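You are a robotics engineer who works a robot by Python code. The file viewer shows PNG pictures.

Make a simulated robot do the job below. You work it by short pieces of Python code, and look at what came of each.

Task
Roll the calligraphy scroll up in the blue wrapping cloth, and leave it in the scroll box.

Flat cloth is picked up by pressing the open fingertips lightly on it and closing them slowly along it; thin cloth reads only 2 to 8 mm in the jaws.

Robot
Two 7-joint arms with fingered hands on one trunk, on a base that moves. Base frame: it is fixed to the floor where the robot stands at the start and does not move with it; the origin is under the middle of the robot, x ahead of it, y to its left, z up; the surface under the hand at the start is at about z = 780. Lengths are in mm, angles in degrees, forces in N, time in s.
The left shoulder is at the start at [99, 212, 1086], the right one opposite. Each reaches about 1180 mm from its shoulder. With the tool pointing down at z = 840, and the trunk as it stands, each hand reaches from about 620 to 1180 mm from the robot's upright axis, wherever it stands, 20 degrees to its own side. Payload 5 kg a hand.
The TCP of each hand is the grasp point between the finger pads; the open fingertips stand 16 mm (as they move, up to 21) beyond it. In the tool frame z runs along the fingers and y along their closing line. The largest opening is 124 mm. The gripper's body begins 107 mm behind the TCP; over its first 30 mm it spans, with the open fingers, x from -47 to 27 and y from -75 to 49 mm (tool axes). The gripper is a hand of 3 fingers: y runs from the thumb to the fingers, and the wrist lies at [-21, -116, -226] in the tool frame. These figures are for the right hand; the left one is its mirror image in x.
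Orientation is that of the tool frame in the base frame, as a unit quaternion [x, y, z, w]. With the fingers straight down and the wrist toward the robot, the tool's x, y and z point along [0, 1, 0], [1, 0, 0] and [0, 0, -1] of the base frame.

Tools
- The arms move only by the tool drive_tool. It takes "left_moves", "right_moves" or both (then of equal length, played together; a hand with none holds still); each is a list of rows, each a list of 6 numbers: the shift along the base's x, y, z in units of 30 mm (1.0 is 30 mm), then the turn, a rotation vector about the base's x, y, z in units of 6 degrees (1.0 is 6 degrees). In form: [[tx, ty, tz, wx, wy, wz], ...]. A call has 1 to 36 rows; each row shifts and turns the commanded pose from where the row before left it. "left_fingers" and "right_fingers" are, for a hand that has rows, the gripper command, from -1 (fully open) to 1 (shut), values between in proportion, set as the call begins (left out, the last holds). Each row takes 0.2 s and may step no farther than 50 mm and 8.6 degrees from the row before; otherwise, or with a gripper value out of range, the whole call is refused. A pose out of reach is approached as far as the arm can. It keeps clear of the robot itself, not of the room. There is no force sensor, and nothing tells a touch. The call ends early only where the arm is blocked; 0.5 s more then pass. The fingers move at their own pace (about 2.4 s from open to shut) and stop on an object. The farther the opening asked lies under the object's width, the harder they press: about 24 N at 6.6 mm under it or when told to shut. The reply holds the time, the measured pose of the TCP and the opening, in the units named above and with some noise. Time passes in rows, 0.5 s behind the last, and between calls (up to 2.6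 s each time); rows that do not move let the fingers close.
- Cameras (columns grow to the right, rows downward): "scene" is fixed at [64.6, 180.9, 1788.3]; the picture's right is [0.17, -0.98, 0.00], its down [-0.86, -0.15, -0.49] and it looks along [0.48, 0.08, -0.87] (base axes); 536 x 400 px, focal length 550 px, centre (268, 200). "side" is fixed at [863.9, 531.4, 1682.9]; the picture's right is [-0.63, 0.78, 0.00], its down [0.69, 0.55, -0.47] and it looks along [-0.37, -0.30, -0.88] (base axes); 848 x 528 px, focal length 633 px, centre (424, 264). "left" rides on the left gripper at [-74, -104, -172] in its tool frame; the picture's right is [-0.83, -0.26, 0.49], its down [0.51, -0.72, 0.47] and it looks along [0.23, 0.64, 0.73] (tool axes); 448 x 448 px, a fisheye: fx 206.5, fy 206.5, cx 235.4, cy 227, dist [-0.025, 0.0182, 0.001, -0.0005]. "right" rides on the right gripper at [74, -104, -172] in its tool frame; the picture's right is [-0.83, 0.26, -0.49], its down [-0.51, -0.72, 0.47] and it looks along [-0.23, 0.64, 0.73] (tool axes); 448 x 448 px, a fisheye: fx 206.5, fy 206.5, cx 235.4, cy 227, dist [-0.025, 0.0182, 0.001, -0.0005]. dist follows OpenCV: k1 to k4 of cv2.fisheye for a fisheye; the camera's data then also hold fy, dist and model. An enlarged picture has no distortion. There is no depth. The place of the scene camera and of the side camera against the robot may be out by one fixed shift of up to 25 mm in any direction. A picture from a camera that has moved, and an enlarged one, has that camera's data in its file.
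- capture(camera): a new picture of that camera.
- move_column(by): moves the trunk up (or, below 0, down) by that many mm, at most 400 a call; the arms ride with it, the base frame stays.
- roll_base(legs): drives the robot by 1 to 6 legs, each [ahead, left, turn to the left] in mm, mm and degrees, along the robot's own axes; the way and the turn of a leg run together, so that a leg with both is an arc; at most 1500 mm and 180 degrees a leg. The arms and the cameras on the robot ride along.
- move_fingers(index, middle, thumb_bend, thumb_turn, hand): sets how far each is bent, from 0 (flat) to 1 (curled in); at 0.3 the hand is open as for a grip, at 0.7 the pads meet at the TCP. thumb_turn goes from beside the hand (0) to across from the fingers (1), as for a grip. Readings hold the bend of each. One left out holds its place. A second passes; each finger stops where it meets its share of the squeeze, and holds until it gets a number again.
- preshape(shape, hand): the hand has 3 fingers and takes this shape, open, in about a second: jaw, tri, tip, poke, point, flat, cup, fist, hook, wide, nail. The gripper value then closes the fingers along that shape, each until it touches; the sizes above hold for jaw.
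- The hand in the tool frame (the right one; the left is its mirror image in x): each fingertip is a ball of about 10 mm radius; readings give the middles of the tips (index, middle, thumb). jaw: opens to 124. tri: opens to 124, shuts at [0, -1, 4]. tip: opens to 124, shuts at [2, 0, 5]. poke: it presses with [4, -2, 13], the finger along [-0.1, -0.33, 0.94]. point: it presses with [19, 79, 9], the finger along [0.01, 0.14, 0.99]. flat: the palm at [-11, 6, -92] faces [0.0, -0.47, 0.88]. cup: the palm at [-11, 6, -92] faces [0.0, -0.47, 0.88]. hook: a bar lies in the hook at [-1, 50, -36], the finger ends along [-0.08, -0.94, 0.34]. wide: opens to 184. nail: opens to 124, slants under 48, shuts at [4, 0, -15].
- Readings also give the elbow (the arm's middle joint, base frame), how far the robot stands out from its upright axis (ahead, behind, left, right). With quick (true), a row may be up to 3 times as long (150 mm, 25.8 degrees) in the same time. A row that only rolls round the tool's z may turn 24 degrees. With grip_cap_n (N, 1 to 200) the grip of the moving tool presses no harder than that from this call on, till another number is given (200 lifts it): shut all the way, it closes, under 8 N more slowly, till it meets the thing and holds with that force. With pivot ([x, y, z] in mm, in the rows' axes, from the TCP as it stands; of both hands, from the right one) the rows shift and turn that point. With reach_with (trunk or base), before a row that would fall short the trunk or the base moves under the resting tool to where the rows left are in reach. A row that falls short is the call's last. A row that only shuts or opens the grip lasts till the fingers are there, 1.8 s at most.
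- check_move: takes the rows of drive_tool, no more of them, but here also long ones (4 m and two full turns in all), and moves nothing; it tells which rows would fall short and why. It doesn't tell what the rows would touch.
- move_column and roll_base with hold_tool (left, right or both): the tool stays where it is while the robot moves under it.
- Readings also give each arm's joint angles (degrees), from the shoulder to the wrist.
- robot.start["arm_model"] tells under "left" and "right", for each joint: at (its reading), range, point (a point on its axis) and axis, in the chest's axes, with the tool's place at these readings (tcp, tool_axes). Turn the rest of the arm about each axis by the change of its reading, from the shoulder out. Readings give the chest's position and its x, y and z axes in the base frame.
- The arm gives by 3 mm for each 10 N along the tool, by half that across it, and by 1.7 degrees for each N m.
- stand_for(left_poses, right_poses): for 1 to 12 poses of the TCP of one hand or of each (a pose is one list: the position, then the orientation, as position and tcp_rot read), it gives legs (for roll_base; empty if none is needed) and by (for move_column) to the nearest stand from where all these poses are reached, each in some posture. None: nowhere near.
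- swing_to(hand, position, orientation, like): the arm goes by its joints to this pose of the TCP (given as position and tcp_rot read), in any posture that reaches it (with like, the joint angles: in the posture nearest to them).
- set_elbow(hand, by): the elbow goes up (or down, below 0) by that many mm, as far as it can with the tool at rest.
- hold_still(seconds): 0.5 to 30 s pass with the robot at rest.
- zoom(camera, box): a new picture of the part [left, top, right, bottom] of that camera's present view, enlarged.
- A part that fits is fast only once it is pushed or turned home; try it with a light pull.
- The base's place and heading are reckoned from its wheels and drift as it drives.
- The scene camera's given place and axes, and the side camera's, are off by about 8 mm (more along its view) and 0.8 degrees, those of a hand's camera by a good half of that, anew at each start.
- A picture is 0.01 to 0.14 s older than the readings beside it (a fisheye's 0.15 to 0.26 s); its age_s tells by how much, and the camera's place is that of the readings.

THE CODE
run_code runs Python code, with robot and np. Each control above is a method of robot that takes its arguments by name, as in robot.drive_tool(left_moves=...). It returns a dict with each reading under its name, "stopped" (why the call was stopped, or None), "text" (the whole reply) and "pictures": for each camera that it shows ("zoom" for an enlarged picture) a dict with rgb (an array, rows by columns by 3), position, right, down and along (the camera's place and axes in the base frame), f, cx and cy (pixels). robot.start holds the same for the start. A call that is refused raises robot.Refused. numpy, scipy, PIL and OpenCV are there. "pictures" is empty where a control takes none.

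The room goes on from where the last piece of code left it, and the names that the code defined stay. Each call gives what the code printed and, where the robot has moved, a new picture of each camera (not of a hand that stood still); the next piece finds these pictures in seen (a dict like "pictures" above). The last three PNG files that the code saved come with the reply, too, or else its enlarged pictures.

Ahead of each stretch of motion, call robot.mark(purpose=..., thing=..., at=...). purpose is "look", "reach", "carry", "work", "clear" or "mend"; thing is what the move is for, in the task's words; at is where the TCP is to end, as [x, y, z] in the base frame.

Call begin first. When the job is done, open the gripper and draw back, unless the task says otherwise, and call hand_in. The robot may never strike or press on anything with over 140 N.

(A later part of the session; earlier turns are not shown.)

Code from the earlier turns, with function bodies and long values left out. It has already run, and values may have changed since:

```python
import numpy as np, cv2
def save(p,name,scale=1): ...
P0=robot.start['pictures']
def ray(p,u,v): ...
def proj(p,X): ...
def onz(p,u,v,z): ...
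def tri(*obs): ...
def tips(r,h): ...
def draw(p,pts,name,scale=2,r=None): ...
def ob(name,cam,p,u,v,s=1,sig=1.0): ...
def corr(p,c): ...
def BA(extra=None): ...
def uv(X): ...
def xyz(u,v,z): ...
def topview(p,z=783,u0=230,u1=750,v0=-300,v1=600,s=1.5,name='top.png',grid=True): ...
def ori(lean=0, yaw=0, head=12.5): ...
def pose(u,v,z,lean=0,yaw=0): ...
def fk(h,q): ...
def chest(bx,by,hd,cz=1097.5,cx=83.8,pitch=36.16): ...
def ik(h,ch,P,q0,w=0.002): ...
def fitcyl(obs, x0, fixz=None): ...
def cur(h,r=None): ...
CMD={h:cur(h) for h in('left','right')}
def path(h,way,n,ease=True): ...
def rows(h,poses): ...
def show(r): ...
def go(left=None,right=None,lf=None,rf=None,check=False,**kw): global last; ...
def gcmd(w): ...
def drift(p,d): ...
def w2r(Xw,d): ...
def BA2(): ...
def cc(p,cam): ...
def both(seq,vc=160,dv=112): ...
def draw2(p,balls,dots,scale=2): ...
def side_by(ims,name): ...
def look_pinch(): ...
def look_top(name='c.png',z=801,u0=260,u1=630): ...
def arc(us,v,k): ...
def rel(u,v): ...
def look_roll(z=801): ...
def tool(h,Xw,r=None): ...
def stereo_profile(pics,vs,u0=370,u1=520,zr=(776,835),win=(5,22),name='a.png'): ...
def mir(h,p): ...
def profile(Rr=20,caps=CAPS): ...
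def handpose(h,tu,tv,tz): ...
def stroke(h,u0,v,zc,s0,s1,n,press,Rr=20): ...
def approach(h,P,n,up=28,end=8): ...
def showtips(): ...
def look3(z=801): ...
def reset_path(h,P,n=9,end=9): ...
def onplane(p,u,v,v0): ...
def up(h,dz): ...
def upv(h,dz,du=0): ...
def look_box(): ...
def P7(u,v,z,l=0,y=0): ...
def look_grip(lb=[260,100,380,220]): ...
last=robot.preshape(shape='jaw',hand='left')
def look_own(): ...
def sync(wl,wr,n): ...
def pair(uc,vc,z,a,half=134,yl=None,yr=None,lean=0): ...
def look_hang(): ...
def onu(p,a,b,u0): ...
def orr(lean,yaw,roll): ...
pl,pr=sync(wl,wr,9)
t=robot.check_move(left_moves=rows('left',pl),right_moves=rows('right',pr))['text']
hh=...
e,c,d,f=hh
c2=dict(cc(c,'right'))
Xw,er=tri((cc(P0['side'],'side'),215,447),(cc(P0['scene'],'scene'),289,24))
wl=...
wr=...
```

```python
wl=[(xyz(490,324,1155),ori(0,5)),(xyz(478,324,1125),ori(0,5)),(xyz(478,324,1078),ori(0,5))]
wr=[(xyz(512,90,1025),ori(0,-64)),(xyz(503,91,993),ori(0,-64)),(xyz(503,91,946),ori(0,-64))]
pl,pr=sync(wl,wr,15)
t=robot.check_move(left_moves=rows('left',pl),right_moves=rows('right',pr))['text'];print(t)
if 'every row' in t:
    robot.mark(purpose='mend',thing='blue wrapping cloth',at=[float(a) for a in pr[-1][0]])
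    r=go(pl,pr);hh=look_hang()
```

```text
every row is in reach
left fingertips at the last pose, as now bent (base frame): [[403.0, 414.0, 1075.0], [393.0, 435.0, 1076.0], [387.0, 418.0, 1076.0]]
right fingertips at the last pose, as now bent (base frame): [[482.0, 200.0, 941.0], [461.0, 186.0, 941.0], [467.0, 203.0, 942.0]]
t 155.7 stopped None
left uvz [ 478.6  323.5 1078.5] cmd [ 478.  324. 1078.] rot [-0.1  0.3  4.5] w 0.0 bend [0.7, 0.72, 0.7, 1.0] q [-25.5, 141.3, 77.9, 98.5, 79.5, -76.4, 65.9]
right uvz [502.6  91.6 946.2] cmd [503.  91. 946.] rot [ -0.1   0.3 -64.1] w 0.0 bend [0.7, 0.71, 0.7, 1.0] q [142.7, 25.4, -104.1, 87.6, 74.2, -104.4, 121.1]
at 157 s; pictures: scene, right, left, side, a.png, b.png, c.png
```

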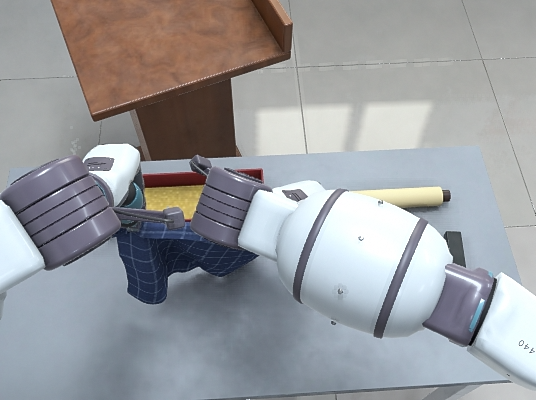

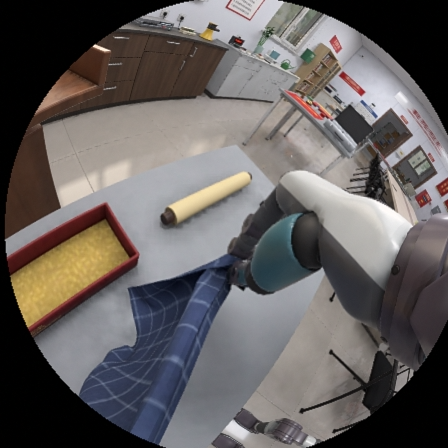

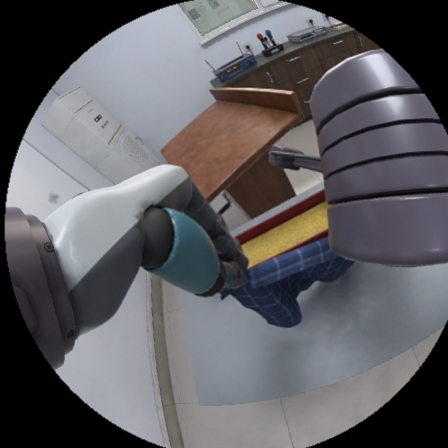

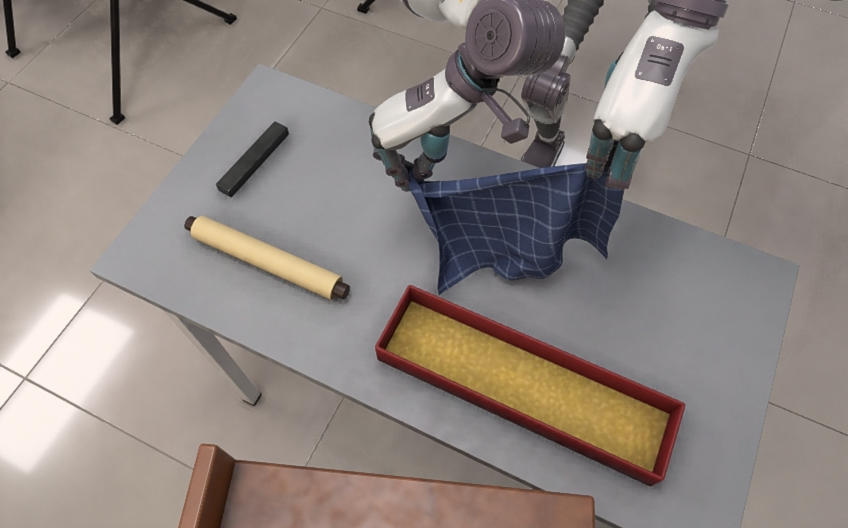

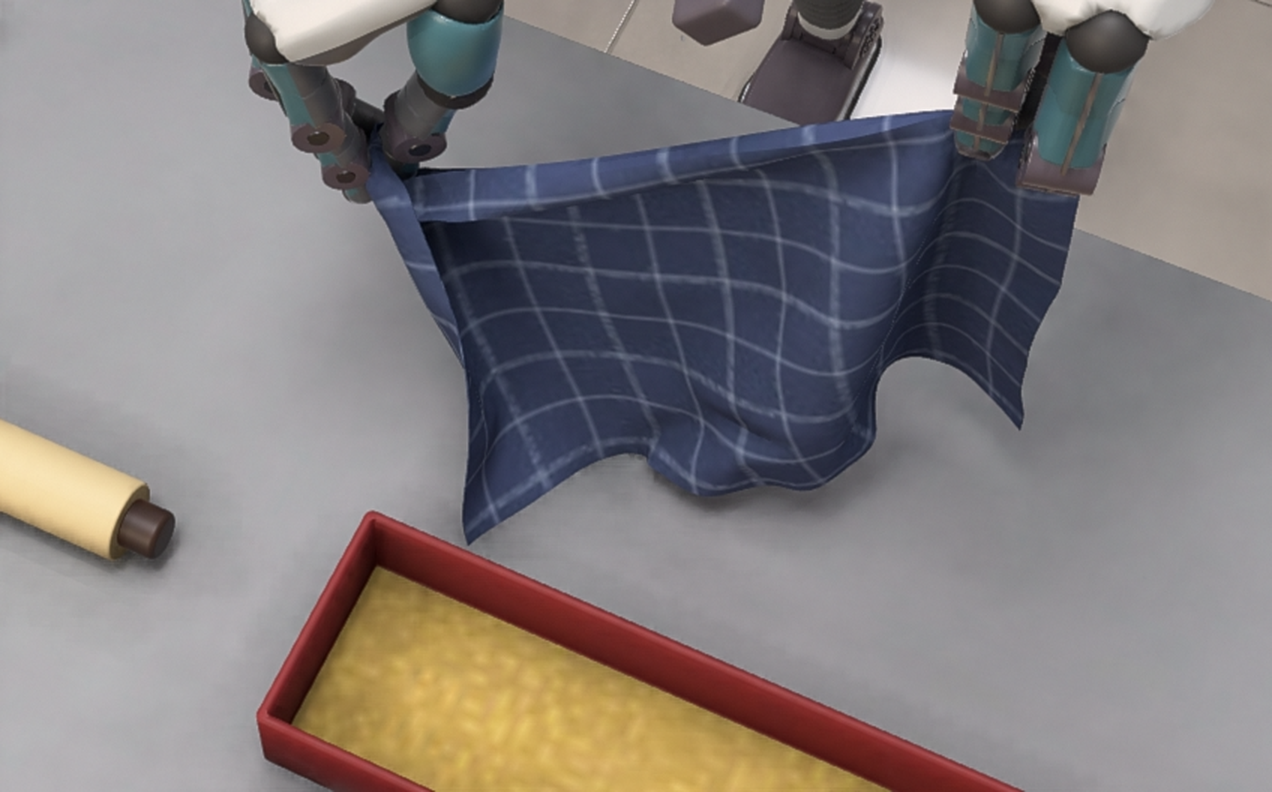

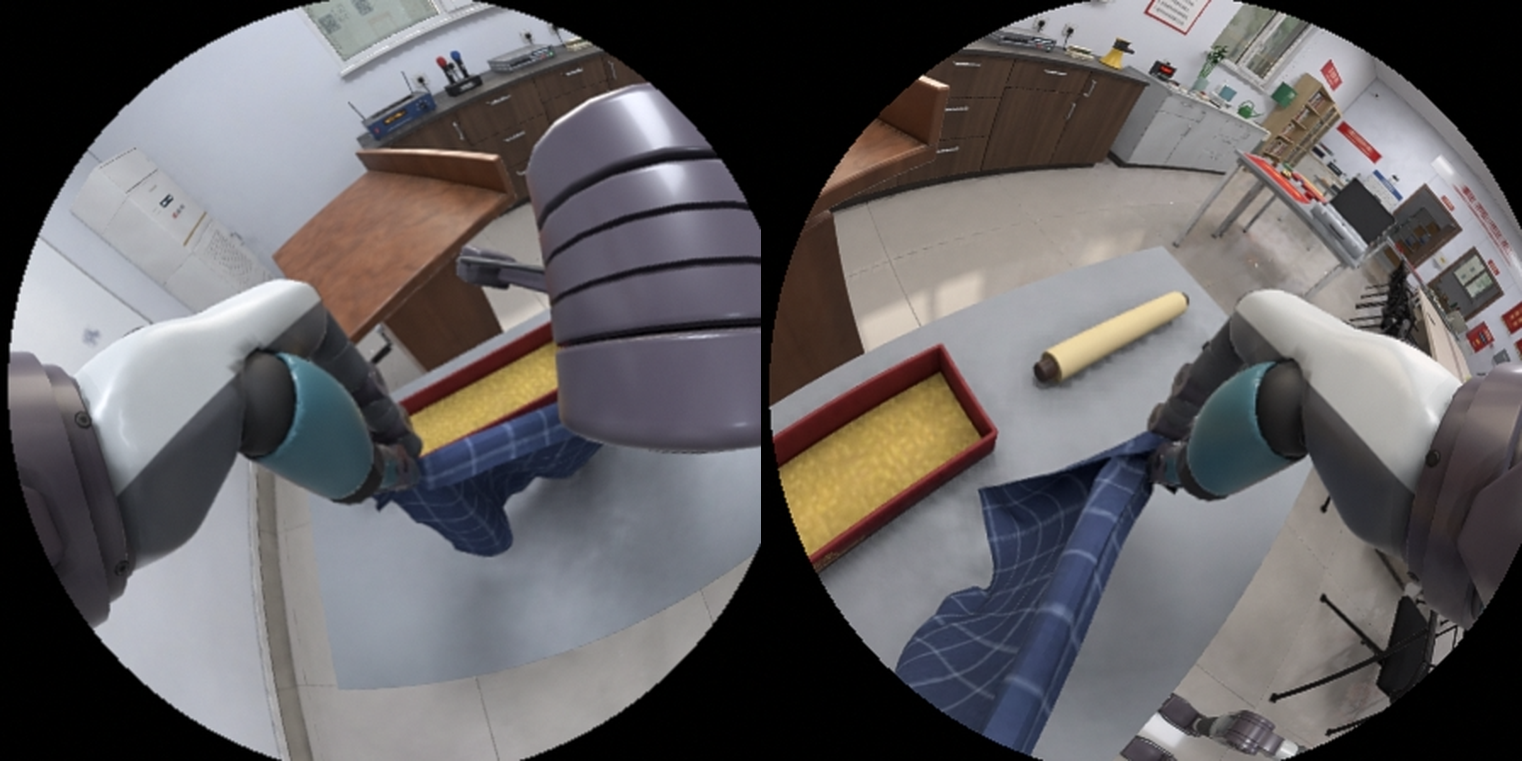

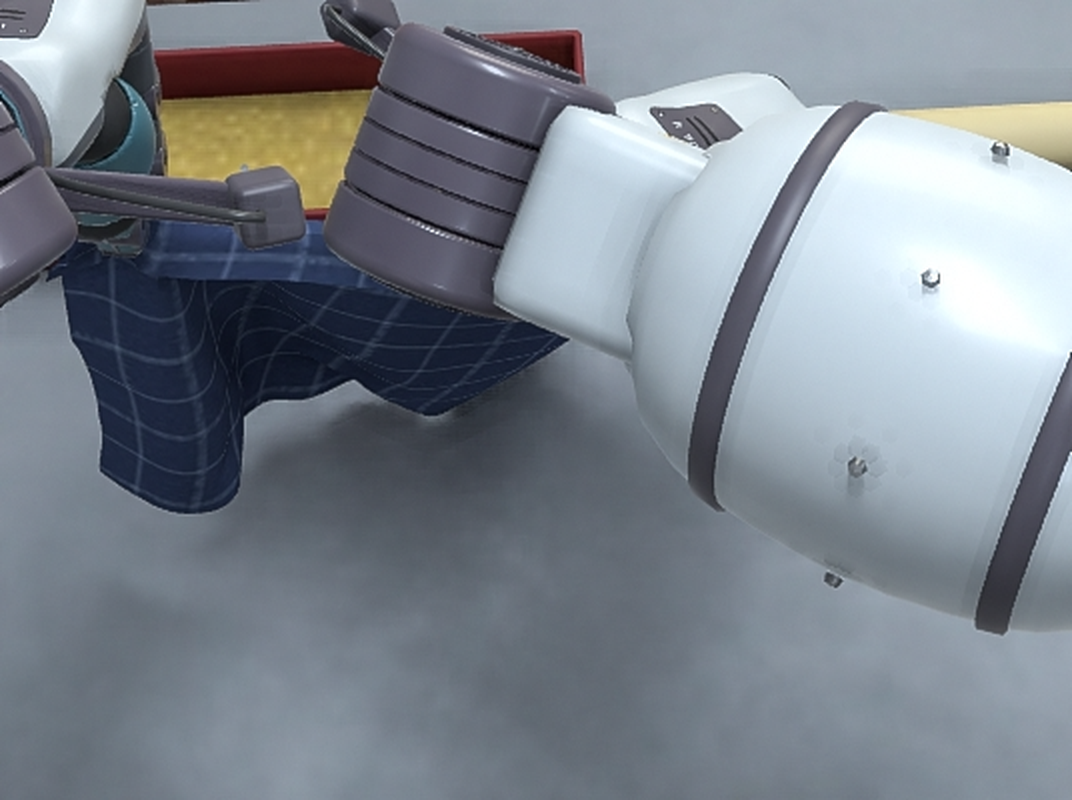

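```python
a=robot.capture(camera='side')['pictures']['side'];b=robot.capture(camera='scene')['pictures']['scene']
c=robot.capture(camera='left')['pictures']['left'];d=robot.capture(camera='right')['pictures']['right']
save(a,'a.png',1.5);save(b,'b.png',2);side_by([draw2(c,[],[],1.6),draw2(d,[],[],1.6)],'c.png')
show(last)
```

```text
t 155.7 stopped None
left uvz [ 478.6  323.5 1078.5] cmd [ 478.  324. 1078.] rot [-0.1  0.3  4.5] w 0.0 bend [0.7, 0.72, 0.7, 1.0] q [-25.5, 141.3, 77.9, 98.5, 79.5, -76.4, 65.9]
right uvz [502.6  91.6 946.2] cmd [503.  91. 946.] rot [ -0.1   0.3 -64.1] w 0.0 bend [0.7, 0.71, 0.7, 1.0] q [142.7, 25.4, -104.1, 87.6, 74.2, -104.4, 121.1]
at 160 s; pictures: a.png, b.png, c.png
```

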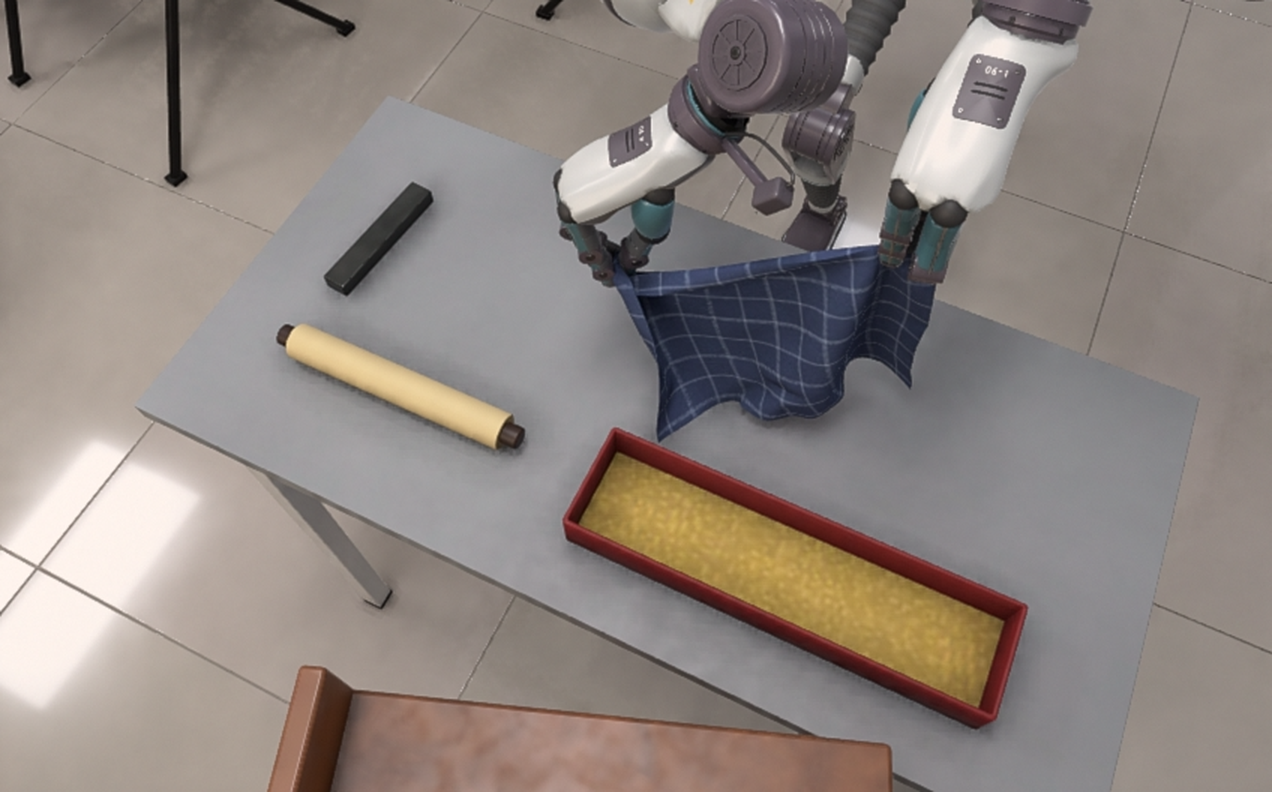

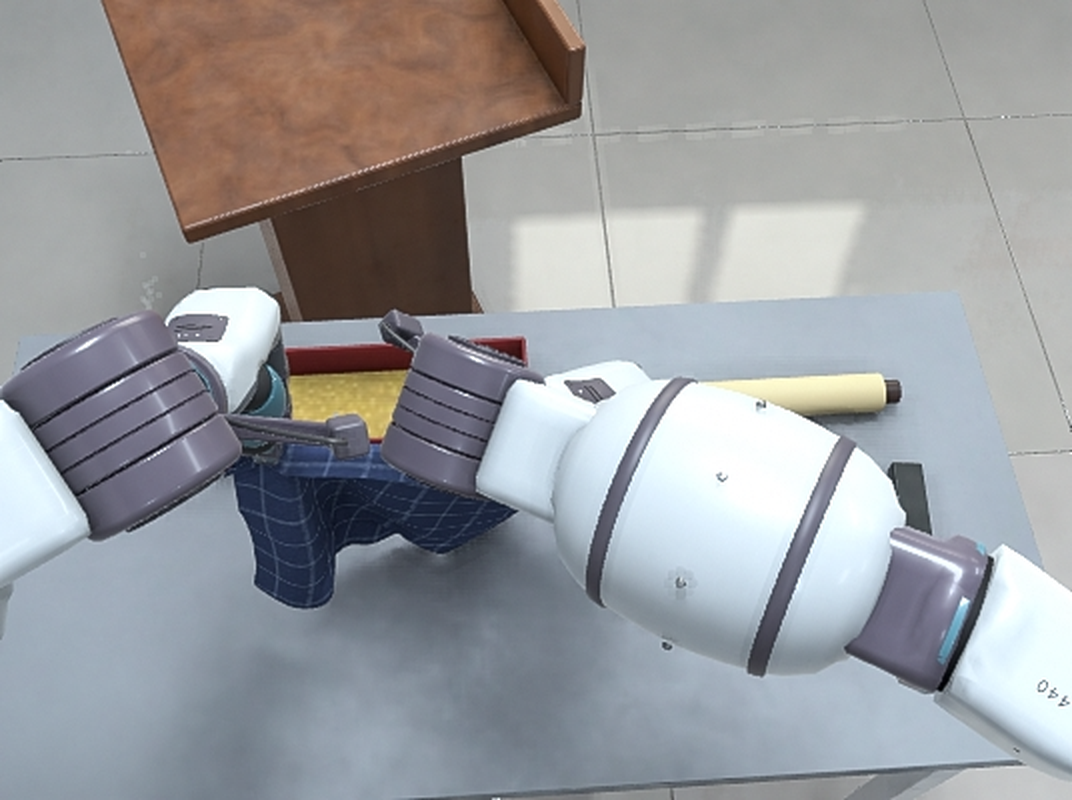

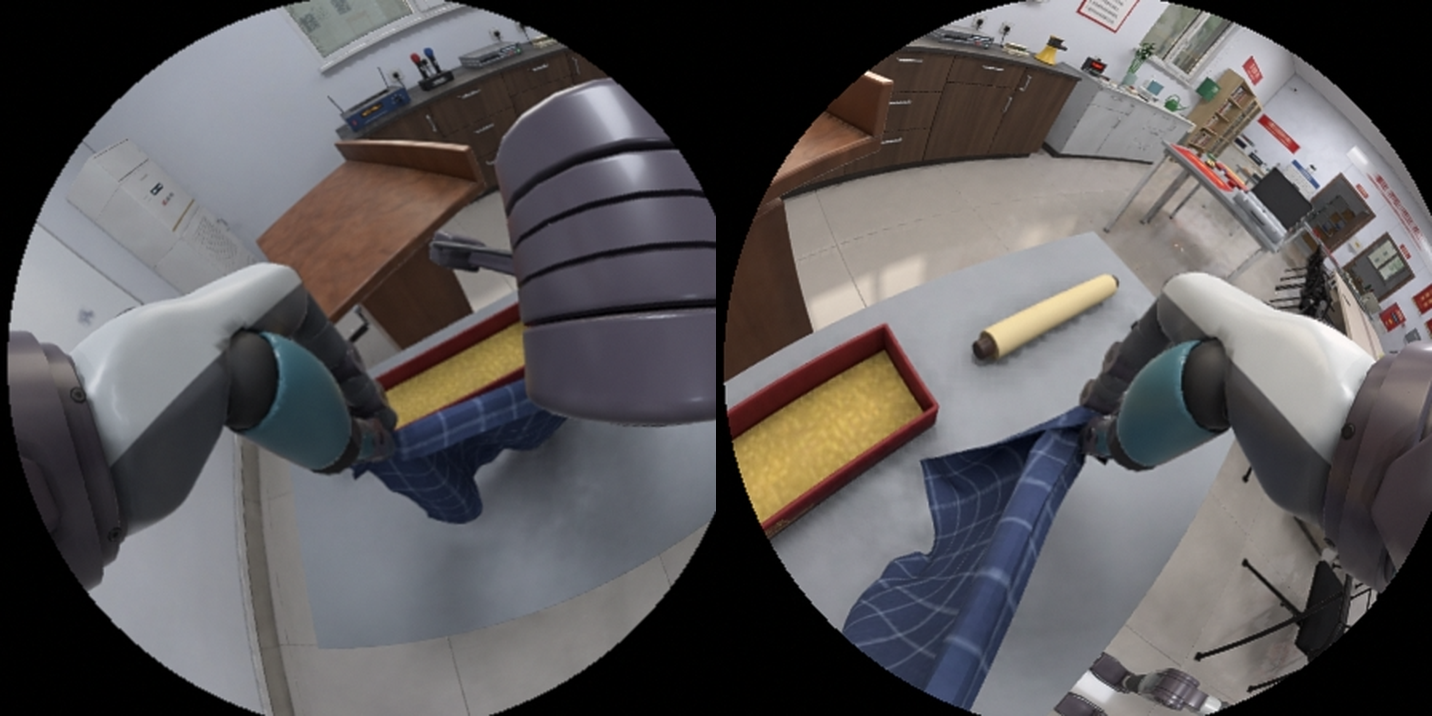

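```python
e=robot.zoom(camera='side',box=[390,140,650,320])['pictures']['zoom'];save(e,'a.png',1.6)
f=robot.zoom(camera='scene',box=[100,200,280,330])['pictures']['zoom'];save(f,'b.png',2)
g=robot.zoom(camera='right',box=[60,230,270,440])['pictures']['zoom'];h_=robot.zoom(camera='left',box=[200,200,370,370])['pictures']['zoom']
side_by([draw2(h_,[],[],1.7),draw2(g,[],[],1.7)],'c.png')
print(e['rgb'].shape,f['rgb'].shape,g['rgb'].shape)
```

```text
(528, 848, 3) (400, 536, 3) (448, 448, 3)
at 164 s; pictures: a.png, b.png, c.png
```

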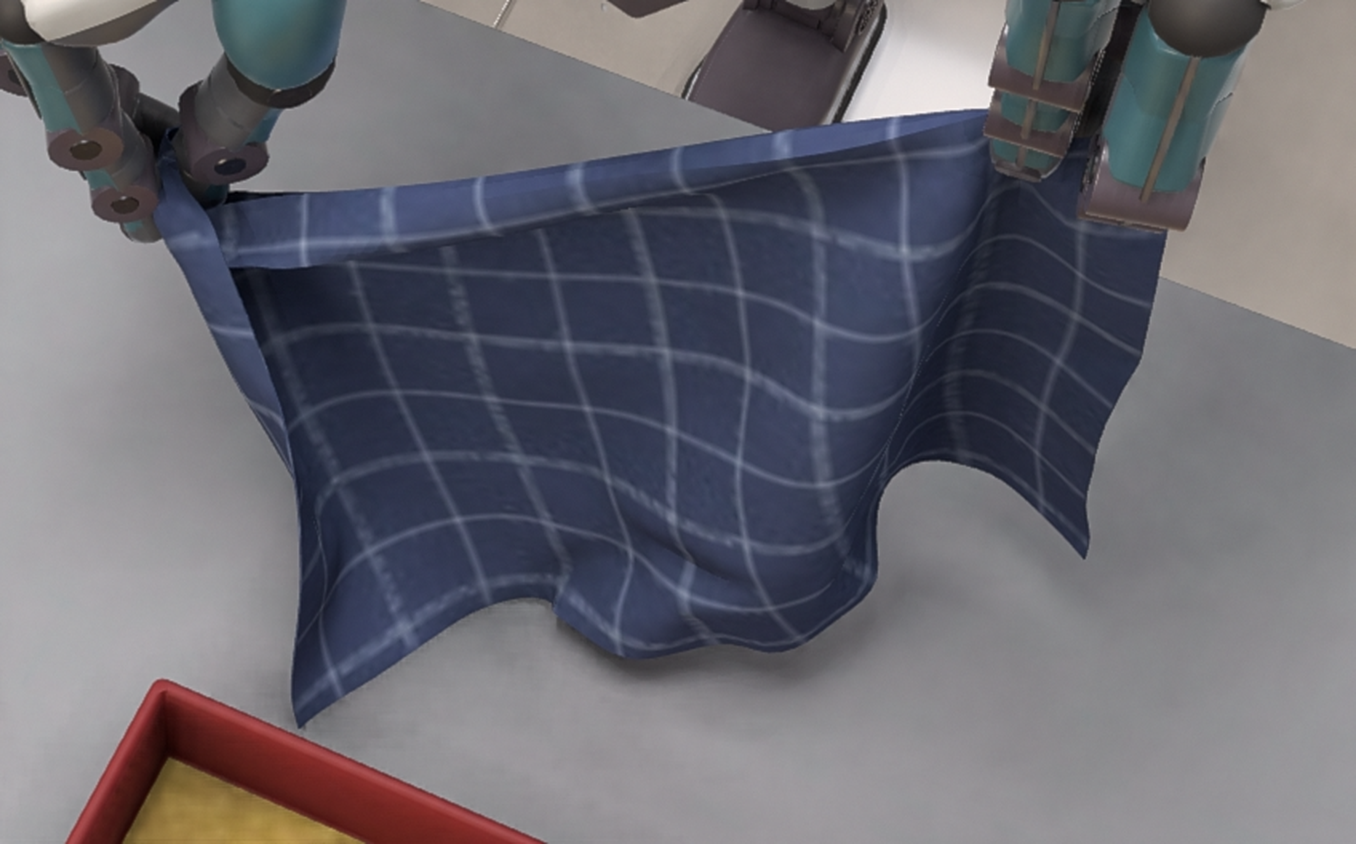

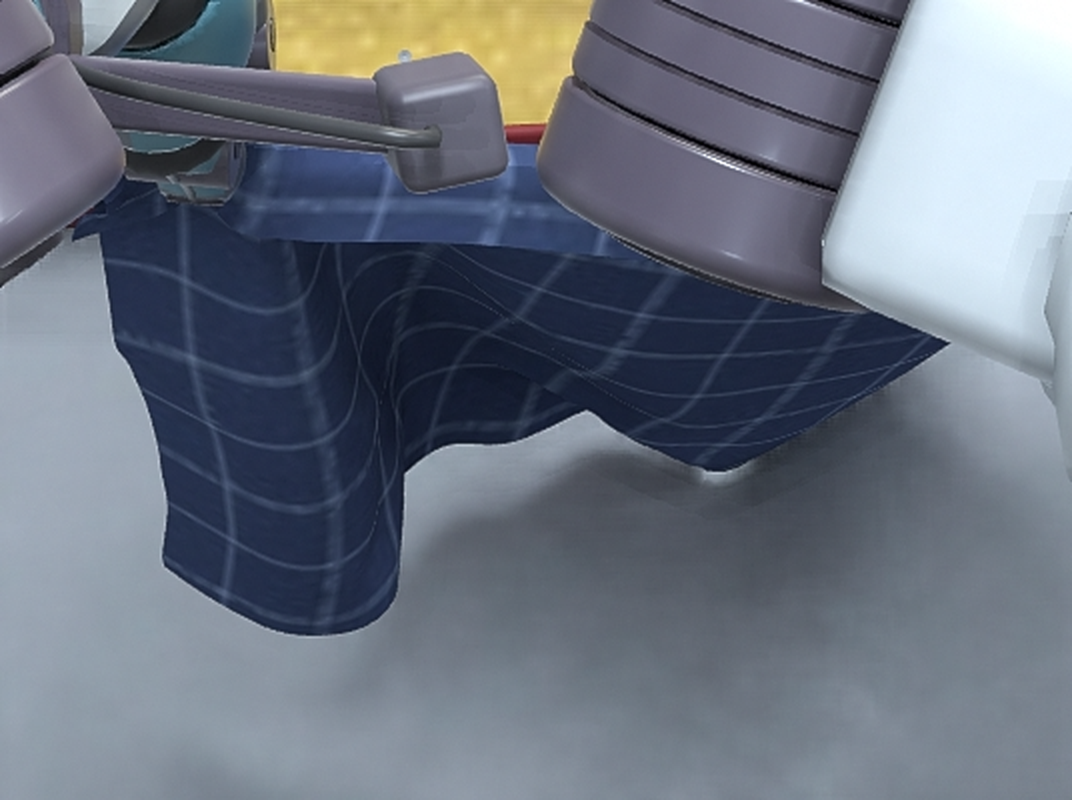

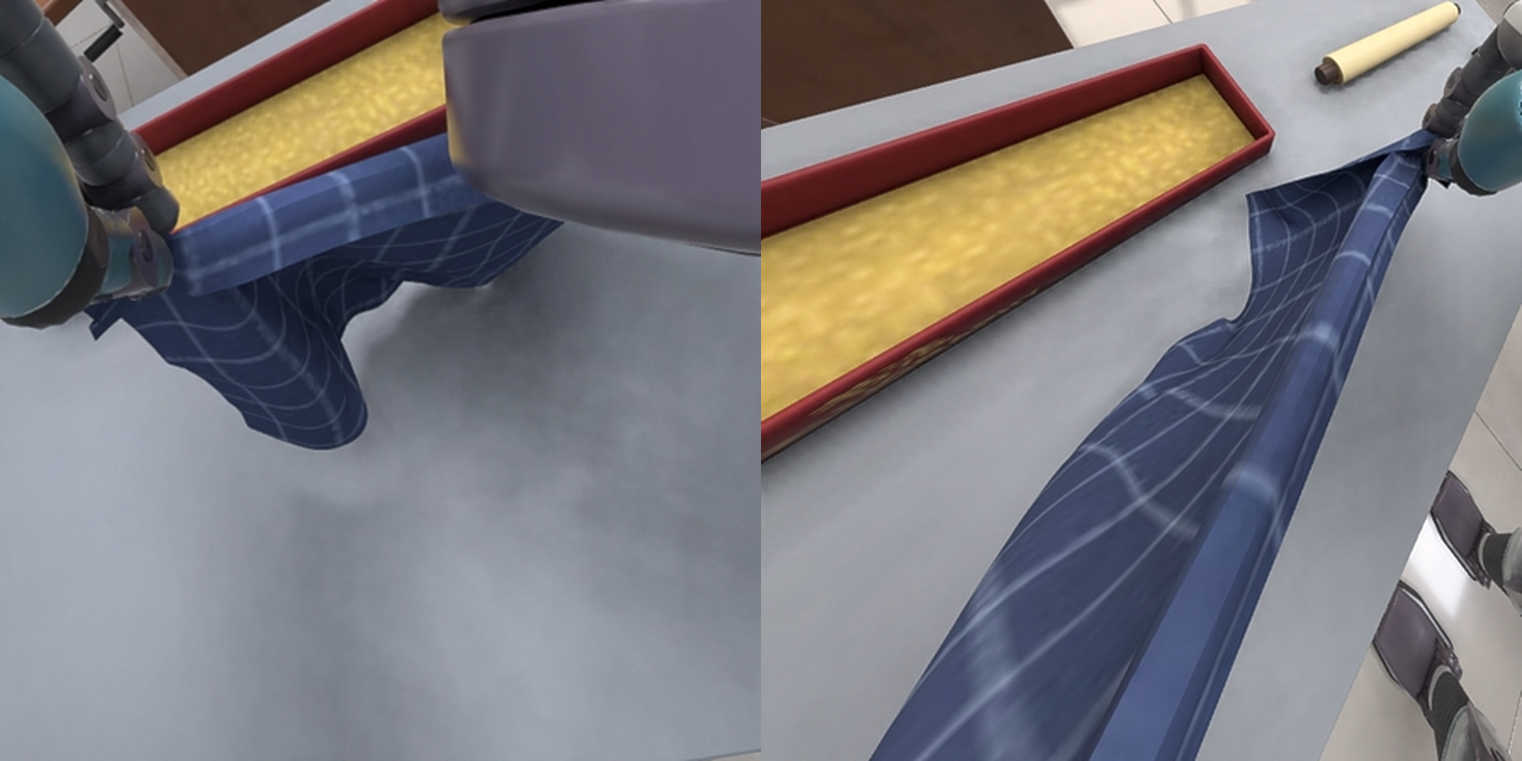

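```python
wl=[(xyz(505,345,1062),ori(0,3)),(xyz(548,395,1030),ori(0,-2)),(xyz(572,430,1002),ori(0,-6))]
wr=[(xyz(495,112,934),ori(0,-63)),(xyz(480,158,930),ori(0,-60)),(xyz(468,190,930),ori(0,-56))]
L,R_=sync(wl,wr,12)
print([round(float(np.linalg.norm(a[0]-b[0])),1) for a,b in zip(L,R_)])
go(L,R_,check=True)
```

```text
[268.2, 267.4, 266.5, 265.2, 264.6, 264.8, 265.4, 266.3, 267.4, 268.8, 270.2, 271.3]
left_moves max step 17.1191579435086 1.2182826449126472
right_moves max step 11.44494909226198 1.0773677539225364
every row is in reach
left fingertips at the last pose, as now bent (base frame): [[470.0, 537.0, 999.0], [466.0, 559.0, 1000.0], [456.0, 544.0, 1000.0]]
right fingertips at the last pose, as now bent (base frame): [[426.0, 290.0, 925.0], [407.0, 273.0, 925.0], [410.0, 291.0, 926.0]]
at 167 s; pictures: scene, side
```

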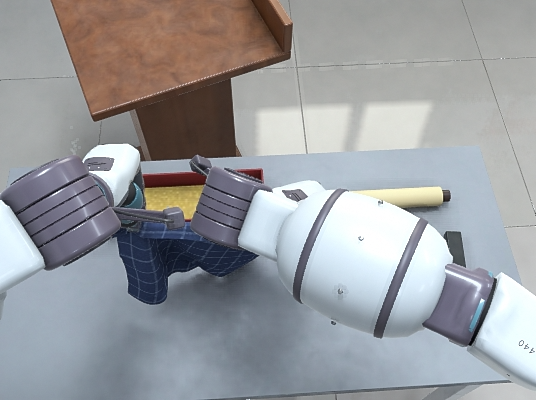

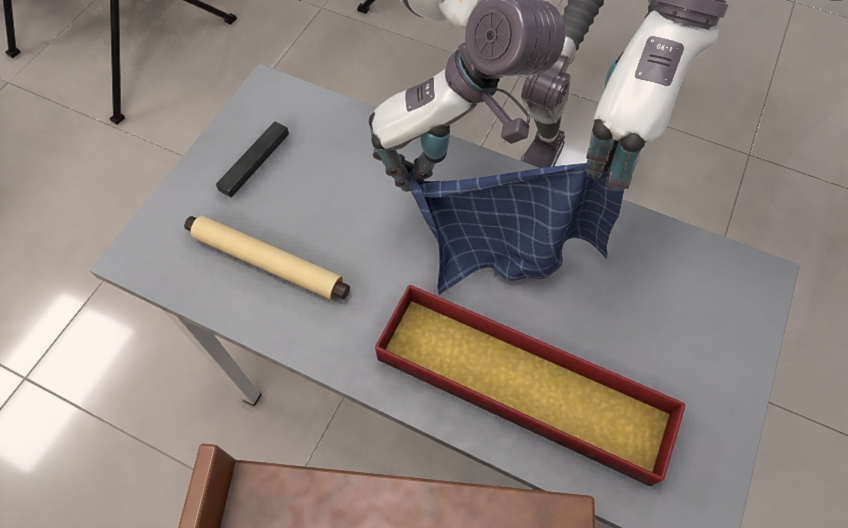

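```python
robot.mark(purpose='mend',thing='blue wrapping cloth',at=[float(x) for x in R_[-1][0]])
go(L,R_)
e=robot.zoom(camera='side',box=[390,140,690,380])['pictures']['zoom'];save(e,'a.png',1.6)
f=robot.zoom(camera='scene',box=[40,170,300,365])['pictures']['zoom'];save(f,'b.png',2)
```

```text
t 170.0 stopped None
left uvz [ 572.7  429.3 1002.9] cmd [ 572.  430. 1002.] rot [-0.1  0.1 -5.9] w 0.0 bend [0.7, 0.72, 0.7, 1.0] q [-34.5, 136.6, 77.1, 85.5, 81.1, -62.3, 40.2]
right uvz [467.1 189.3 929.3] cmd [468. 190. 930.] rot [ -0.4  -0.  -56.1] w 0.0 bend [0.7, 0.71, 0.7, 1.0] q [144.1, 18.2, -106.4, 90.8, 76.9, -101.4, 124.2]
at 171 s; pictures: scene, right, left, side, a.png, b.png
```

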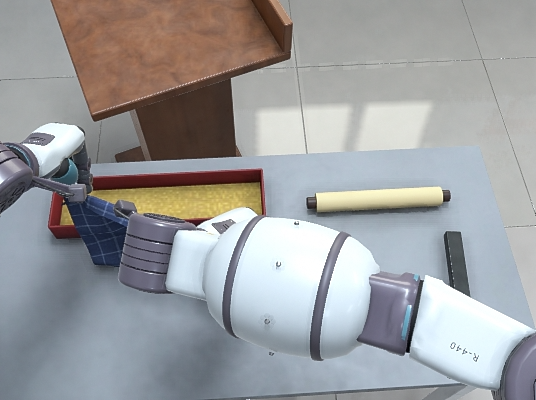

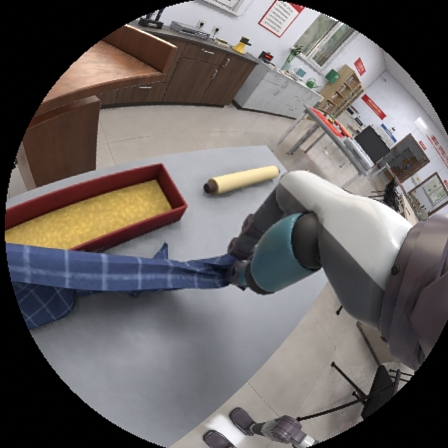

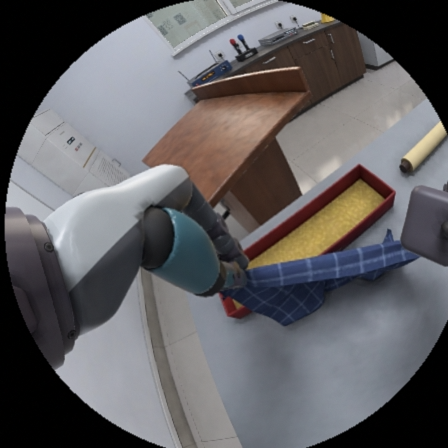

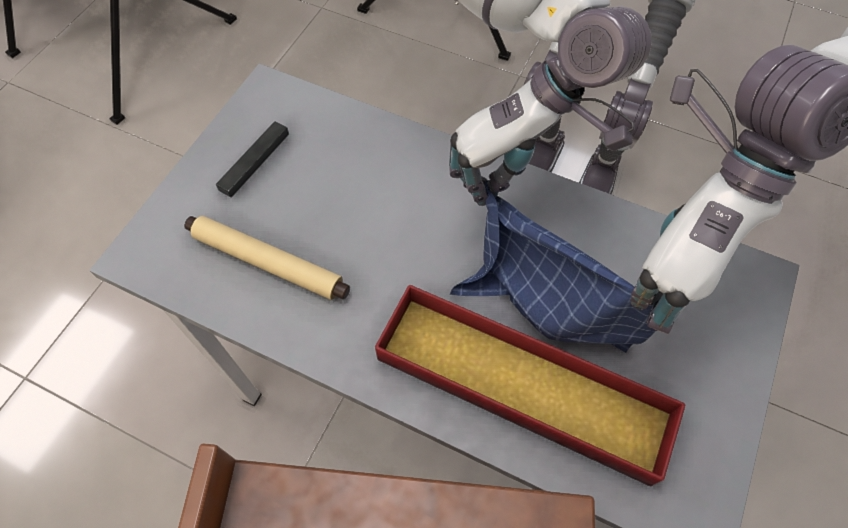

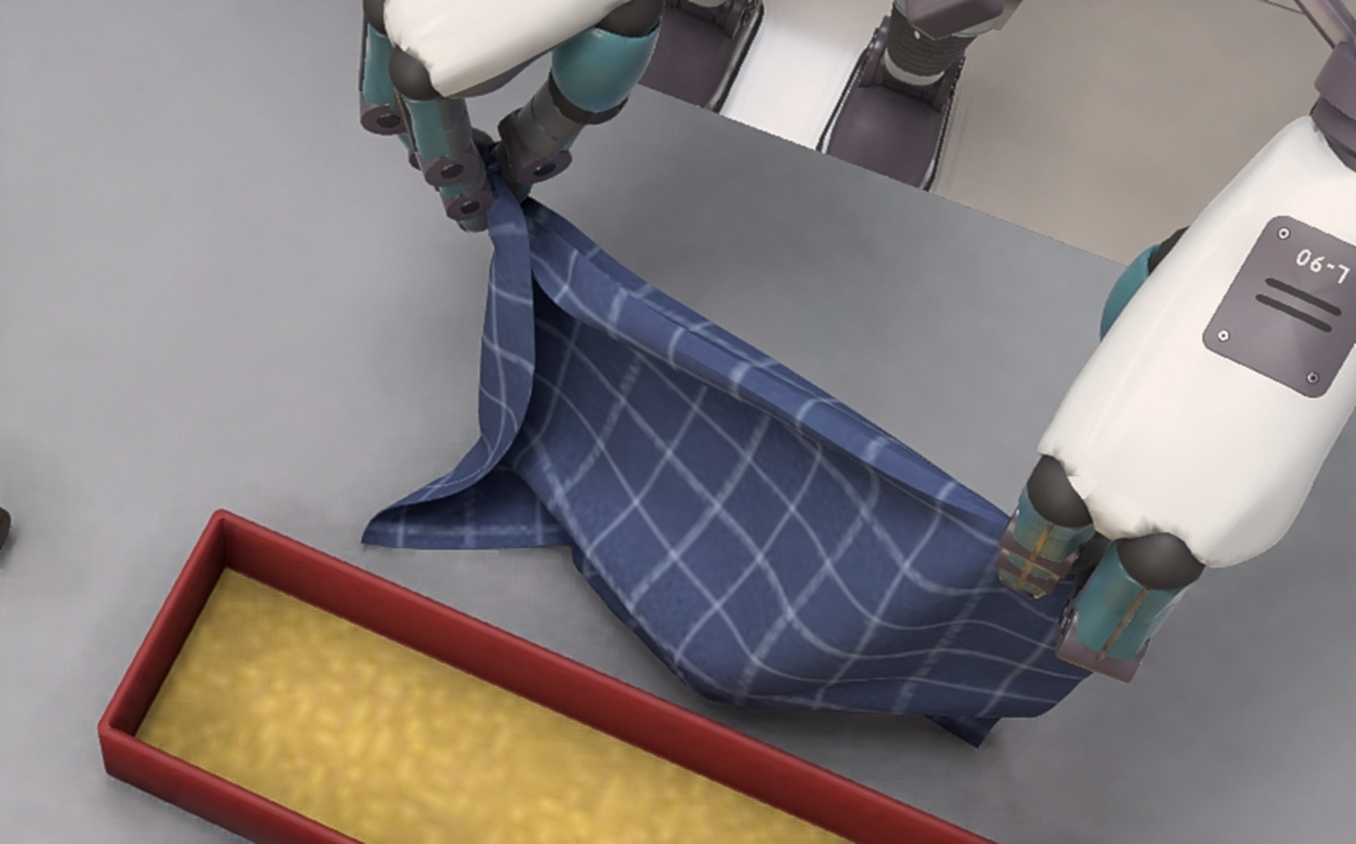

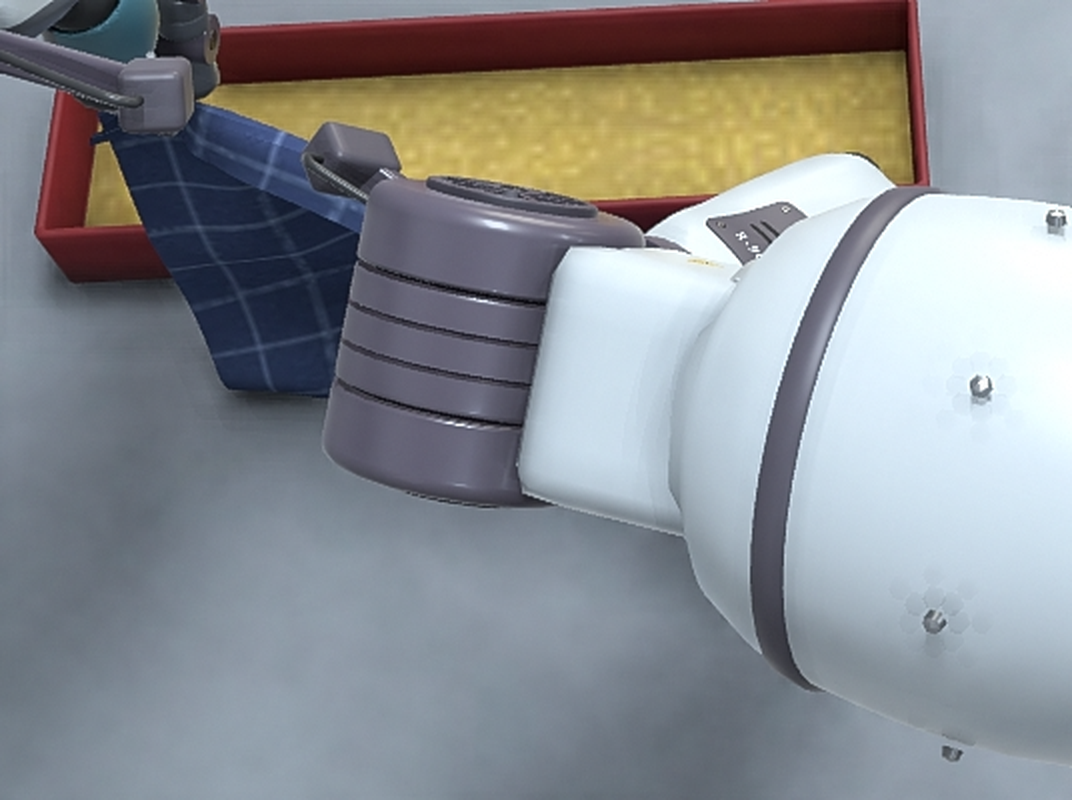

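```python
g=robot.zoom(camera='right',box=[0,190,190,380])['pictures']['zoom'];h_=robot.zoom(camera='left',box=[225,180,425,380])['pictures']['zoom']
side_by([draw2(h_,[],[],1.8),draw2(g,[],[],1.8)],'c.png')
topview(cc(e,'side'),z=781,u0=380,u1=640,v0=120,v1=560,s=2.5,name='a.png')
topview(cc(h_,'left'),z=781,u0=380,u1=640,v0=120,v1=560,s=2.5,name='b.png')
```

```text
at 174 s; pictures: c.png, a.png, b.png
```

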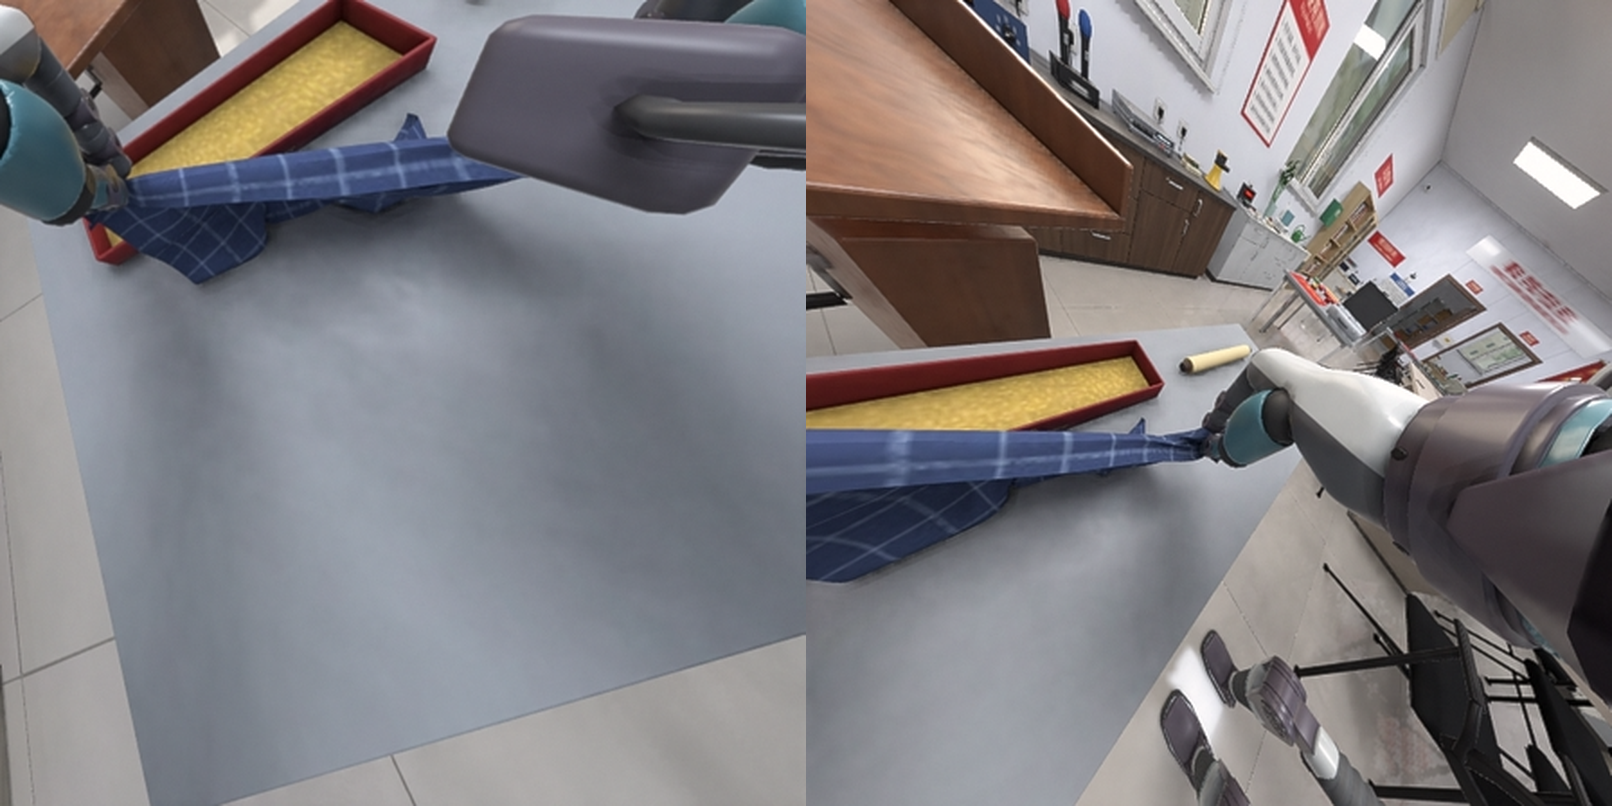

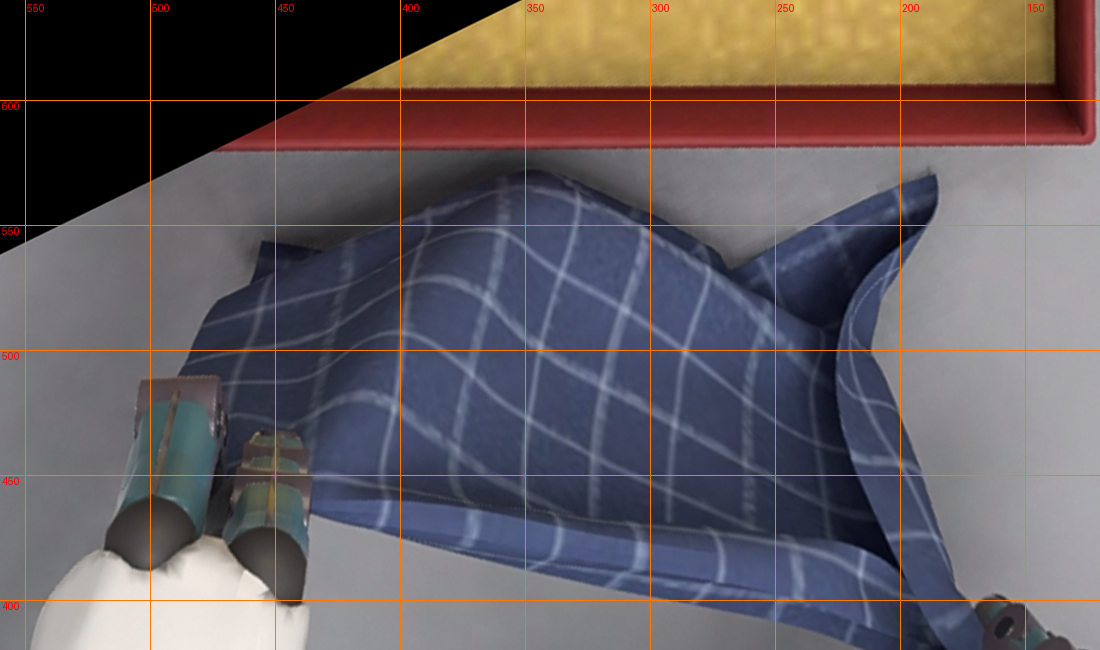

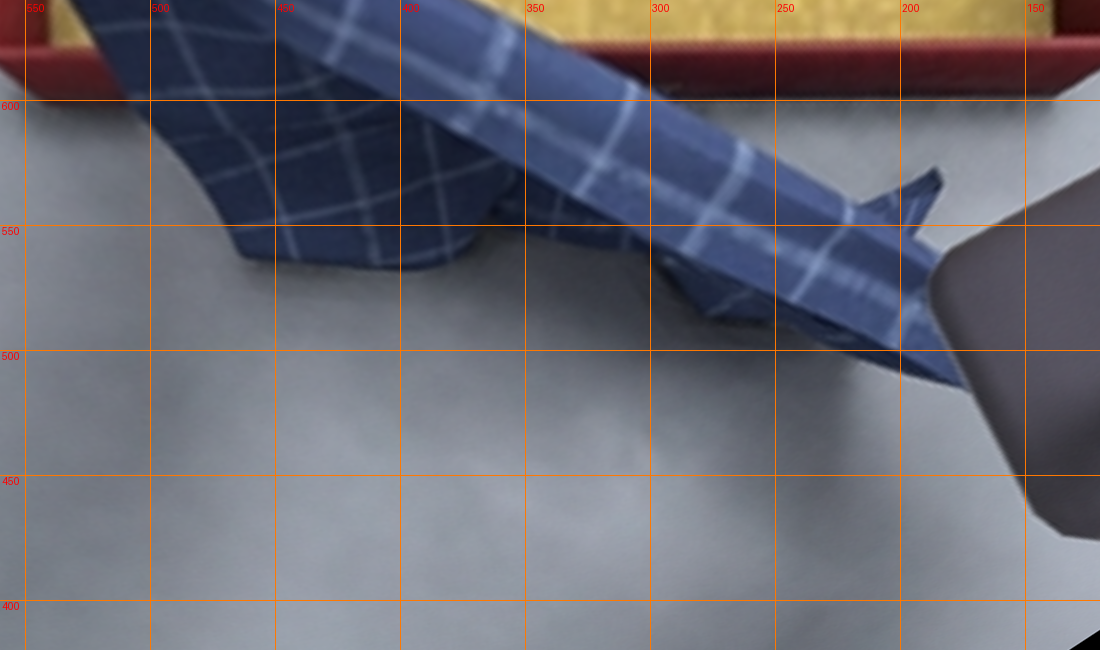

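```python
wl=[(xyz(525,453,1012),ori(0,-6)),(xyz(468,478,1003),ori(0,-4)),(xyz(398,484,958),ori(0,-2))]
wr=[(xyz(462,204,958),ori(0,-53)),(xyz(432,213,962),ori(0,-48)),(xyz(385,215,933),ori(0,-42))]
L,R_=sync(wl,wr,12)
print([round(float(np.linalg.norm(a[0]-b[0])),1) for a,b in zip(L,R_)])
a={'left_moves':rows('left',L),'right_moves':rows('right',R_)}
t=robot.check_move(**a)['text'];print(t)
if t.startswith('every row'):
    robot.mark(purpose='mend',thing='blue wrapping cloth',at=[float(x) for x in R_[-1][0]])
    go(L,R_)
    e=robot.zoom(camera='side',box=[420,130,720,370])['pictures']['zoom'];save(e,'a.png',1.6)
    topview(cc(e,'side'),z=781,u0=330,u1=640,v0=120,v1=580,s=2.5,name='b.png')
```

```text
[267.9, 264.2, 262.1, 263.8, 267.3, 270.2, 270.7, 271.3, 271.8, 271.8, 271.3, 270.5]
every row is in reach
left fingertips at the last pose, as now bent (base frame): [[289.0, 552.0, 955.0], [283.0, 574.0, 956.0], [274.0, 558.0, 956.0]]
right fingertips at the last pose, as now bent (base frame): [[338.0, 299.0, 928.0], [324.0, 278.0, 928.0], [323.0, 296.0, 929.0]]
t 179.2 stopped None
left uvz [399.1 483.4 959.2] cmd [398. 484. 958.] rot [-0.2  0.3 -2.4] w 0.0 bend [0.7, 0.71, 0.7, 1.0] q [-29.7, 116.9, 73.8, 115.9, 72.6, -67.0, 55.2]
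right uvz [385.4 215.1 934. ] cmd [385. 215. 933.] rot [ -0.2   0.3 -41.8] w 0.0 bend [0.7, 0.71, 0.7, 1.0] q [146.9, 21.7, -104.7, 106.6, 76.0, -99.2, 123.1]
at 179 s; pictures: scene, right, left, side, a.png, b.png
```

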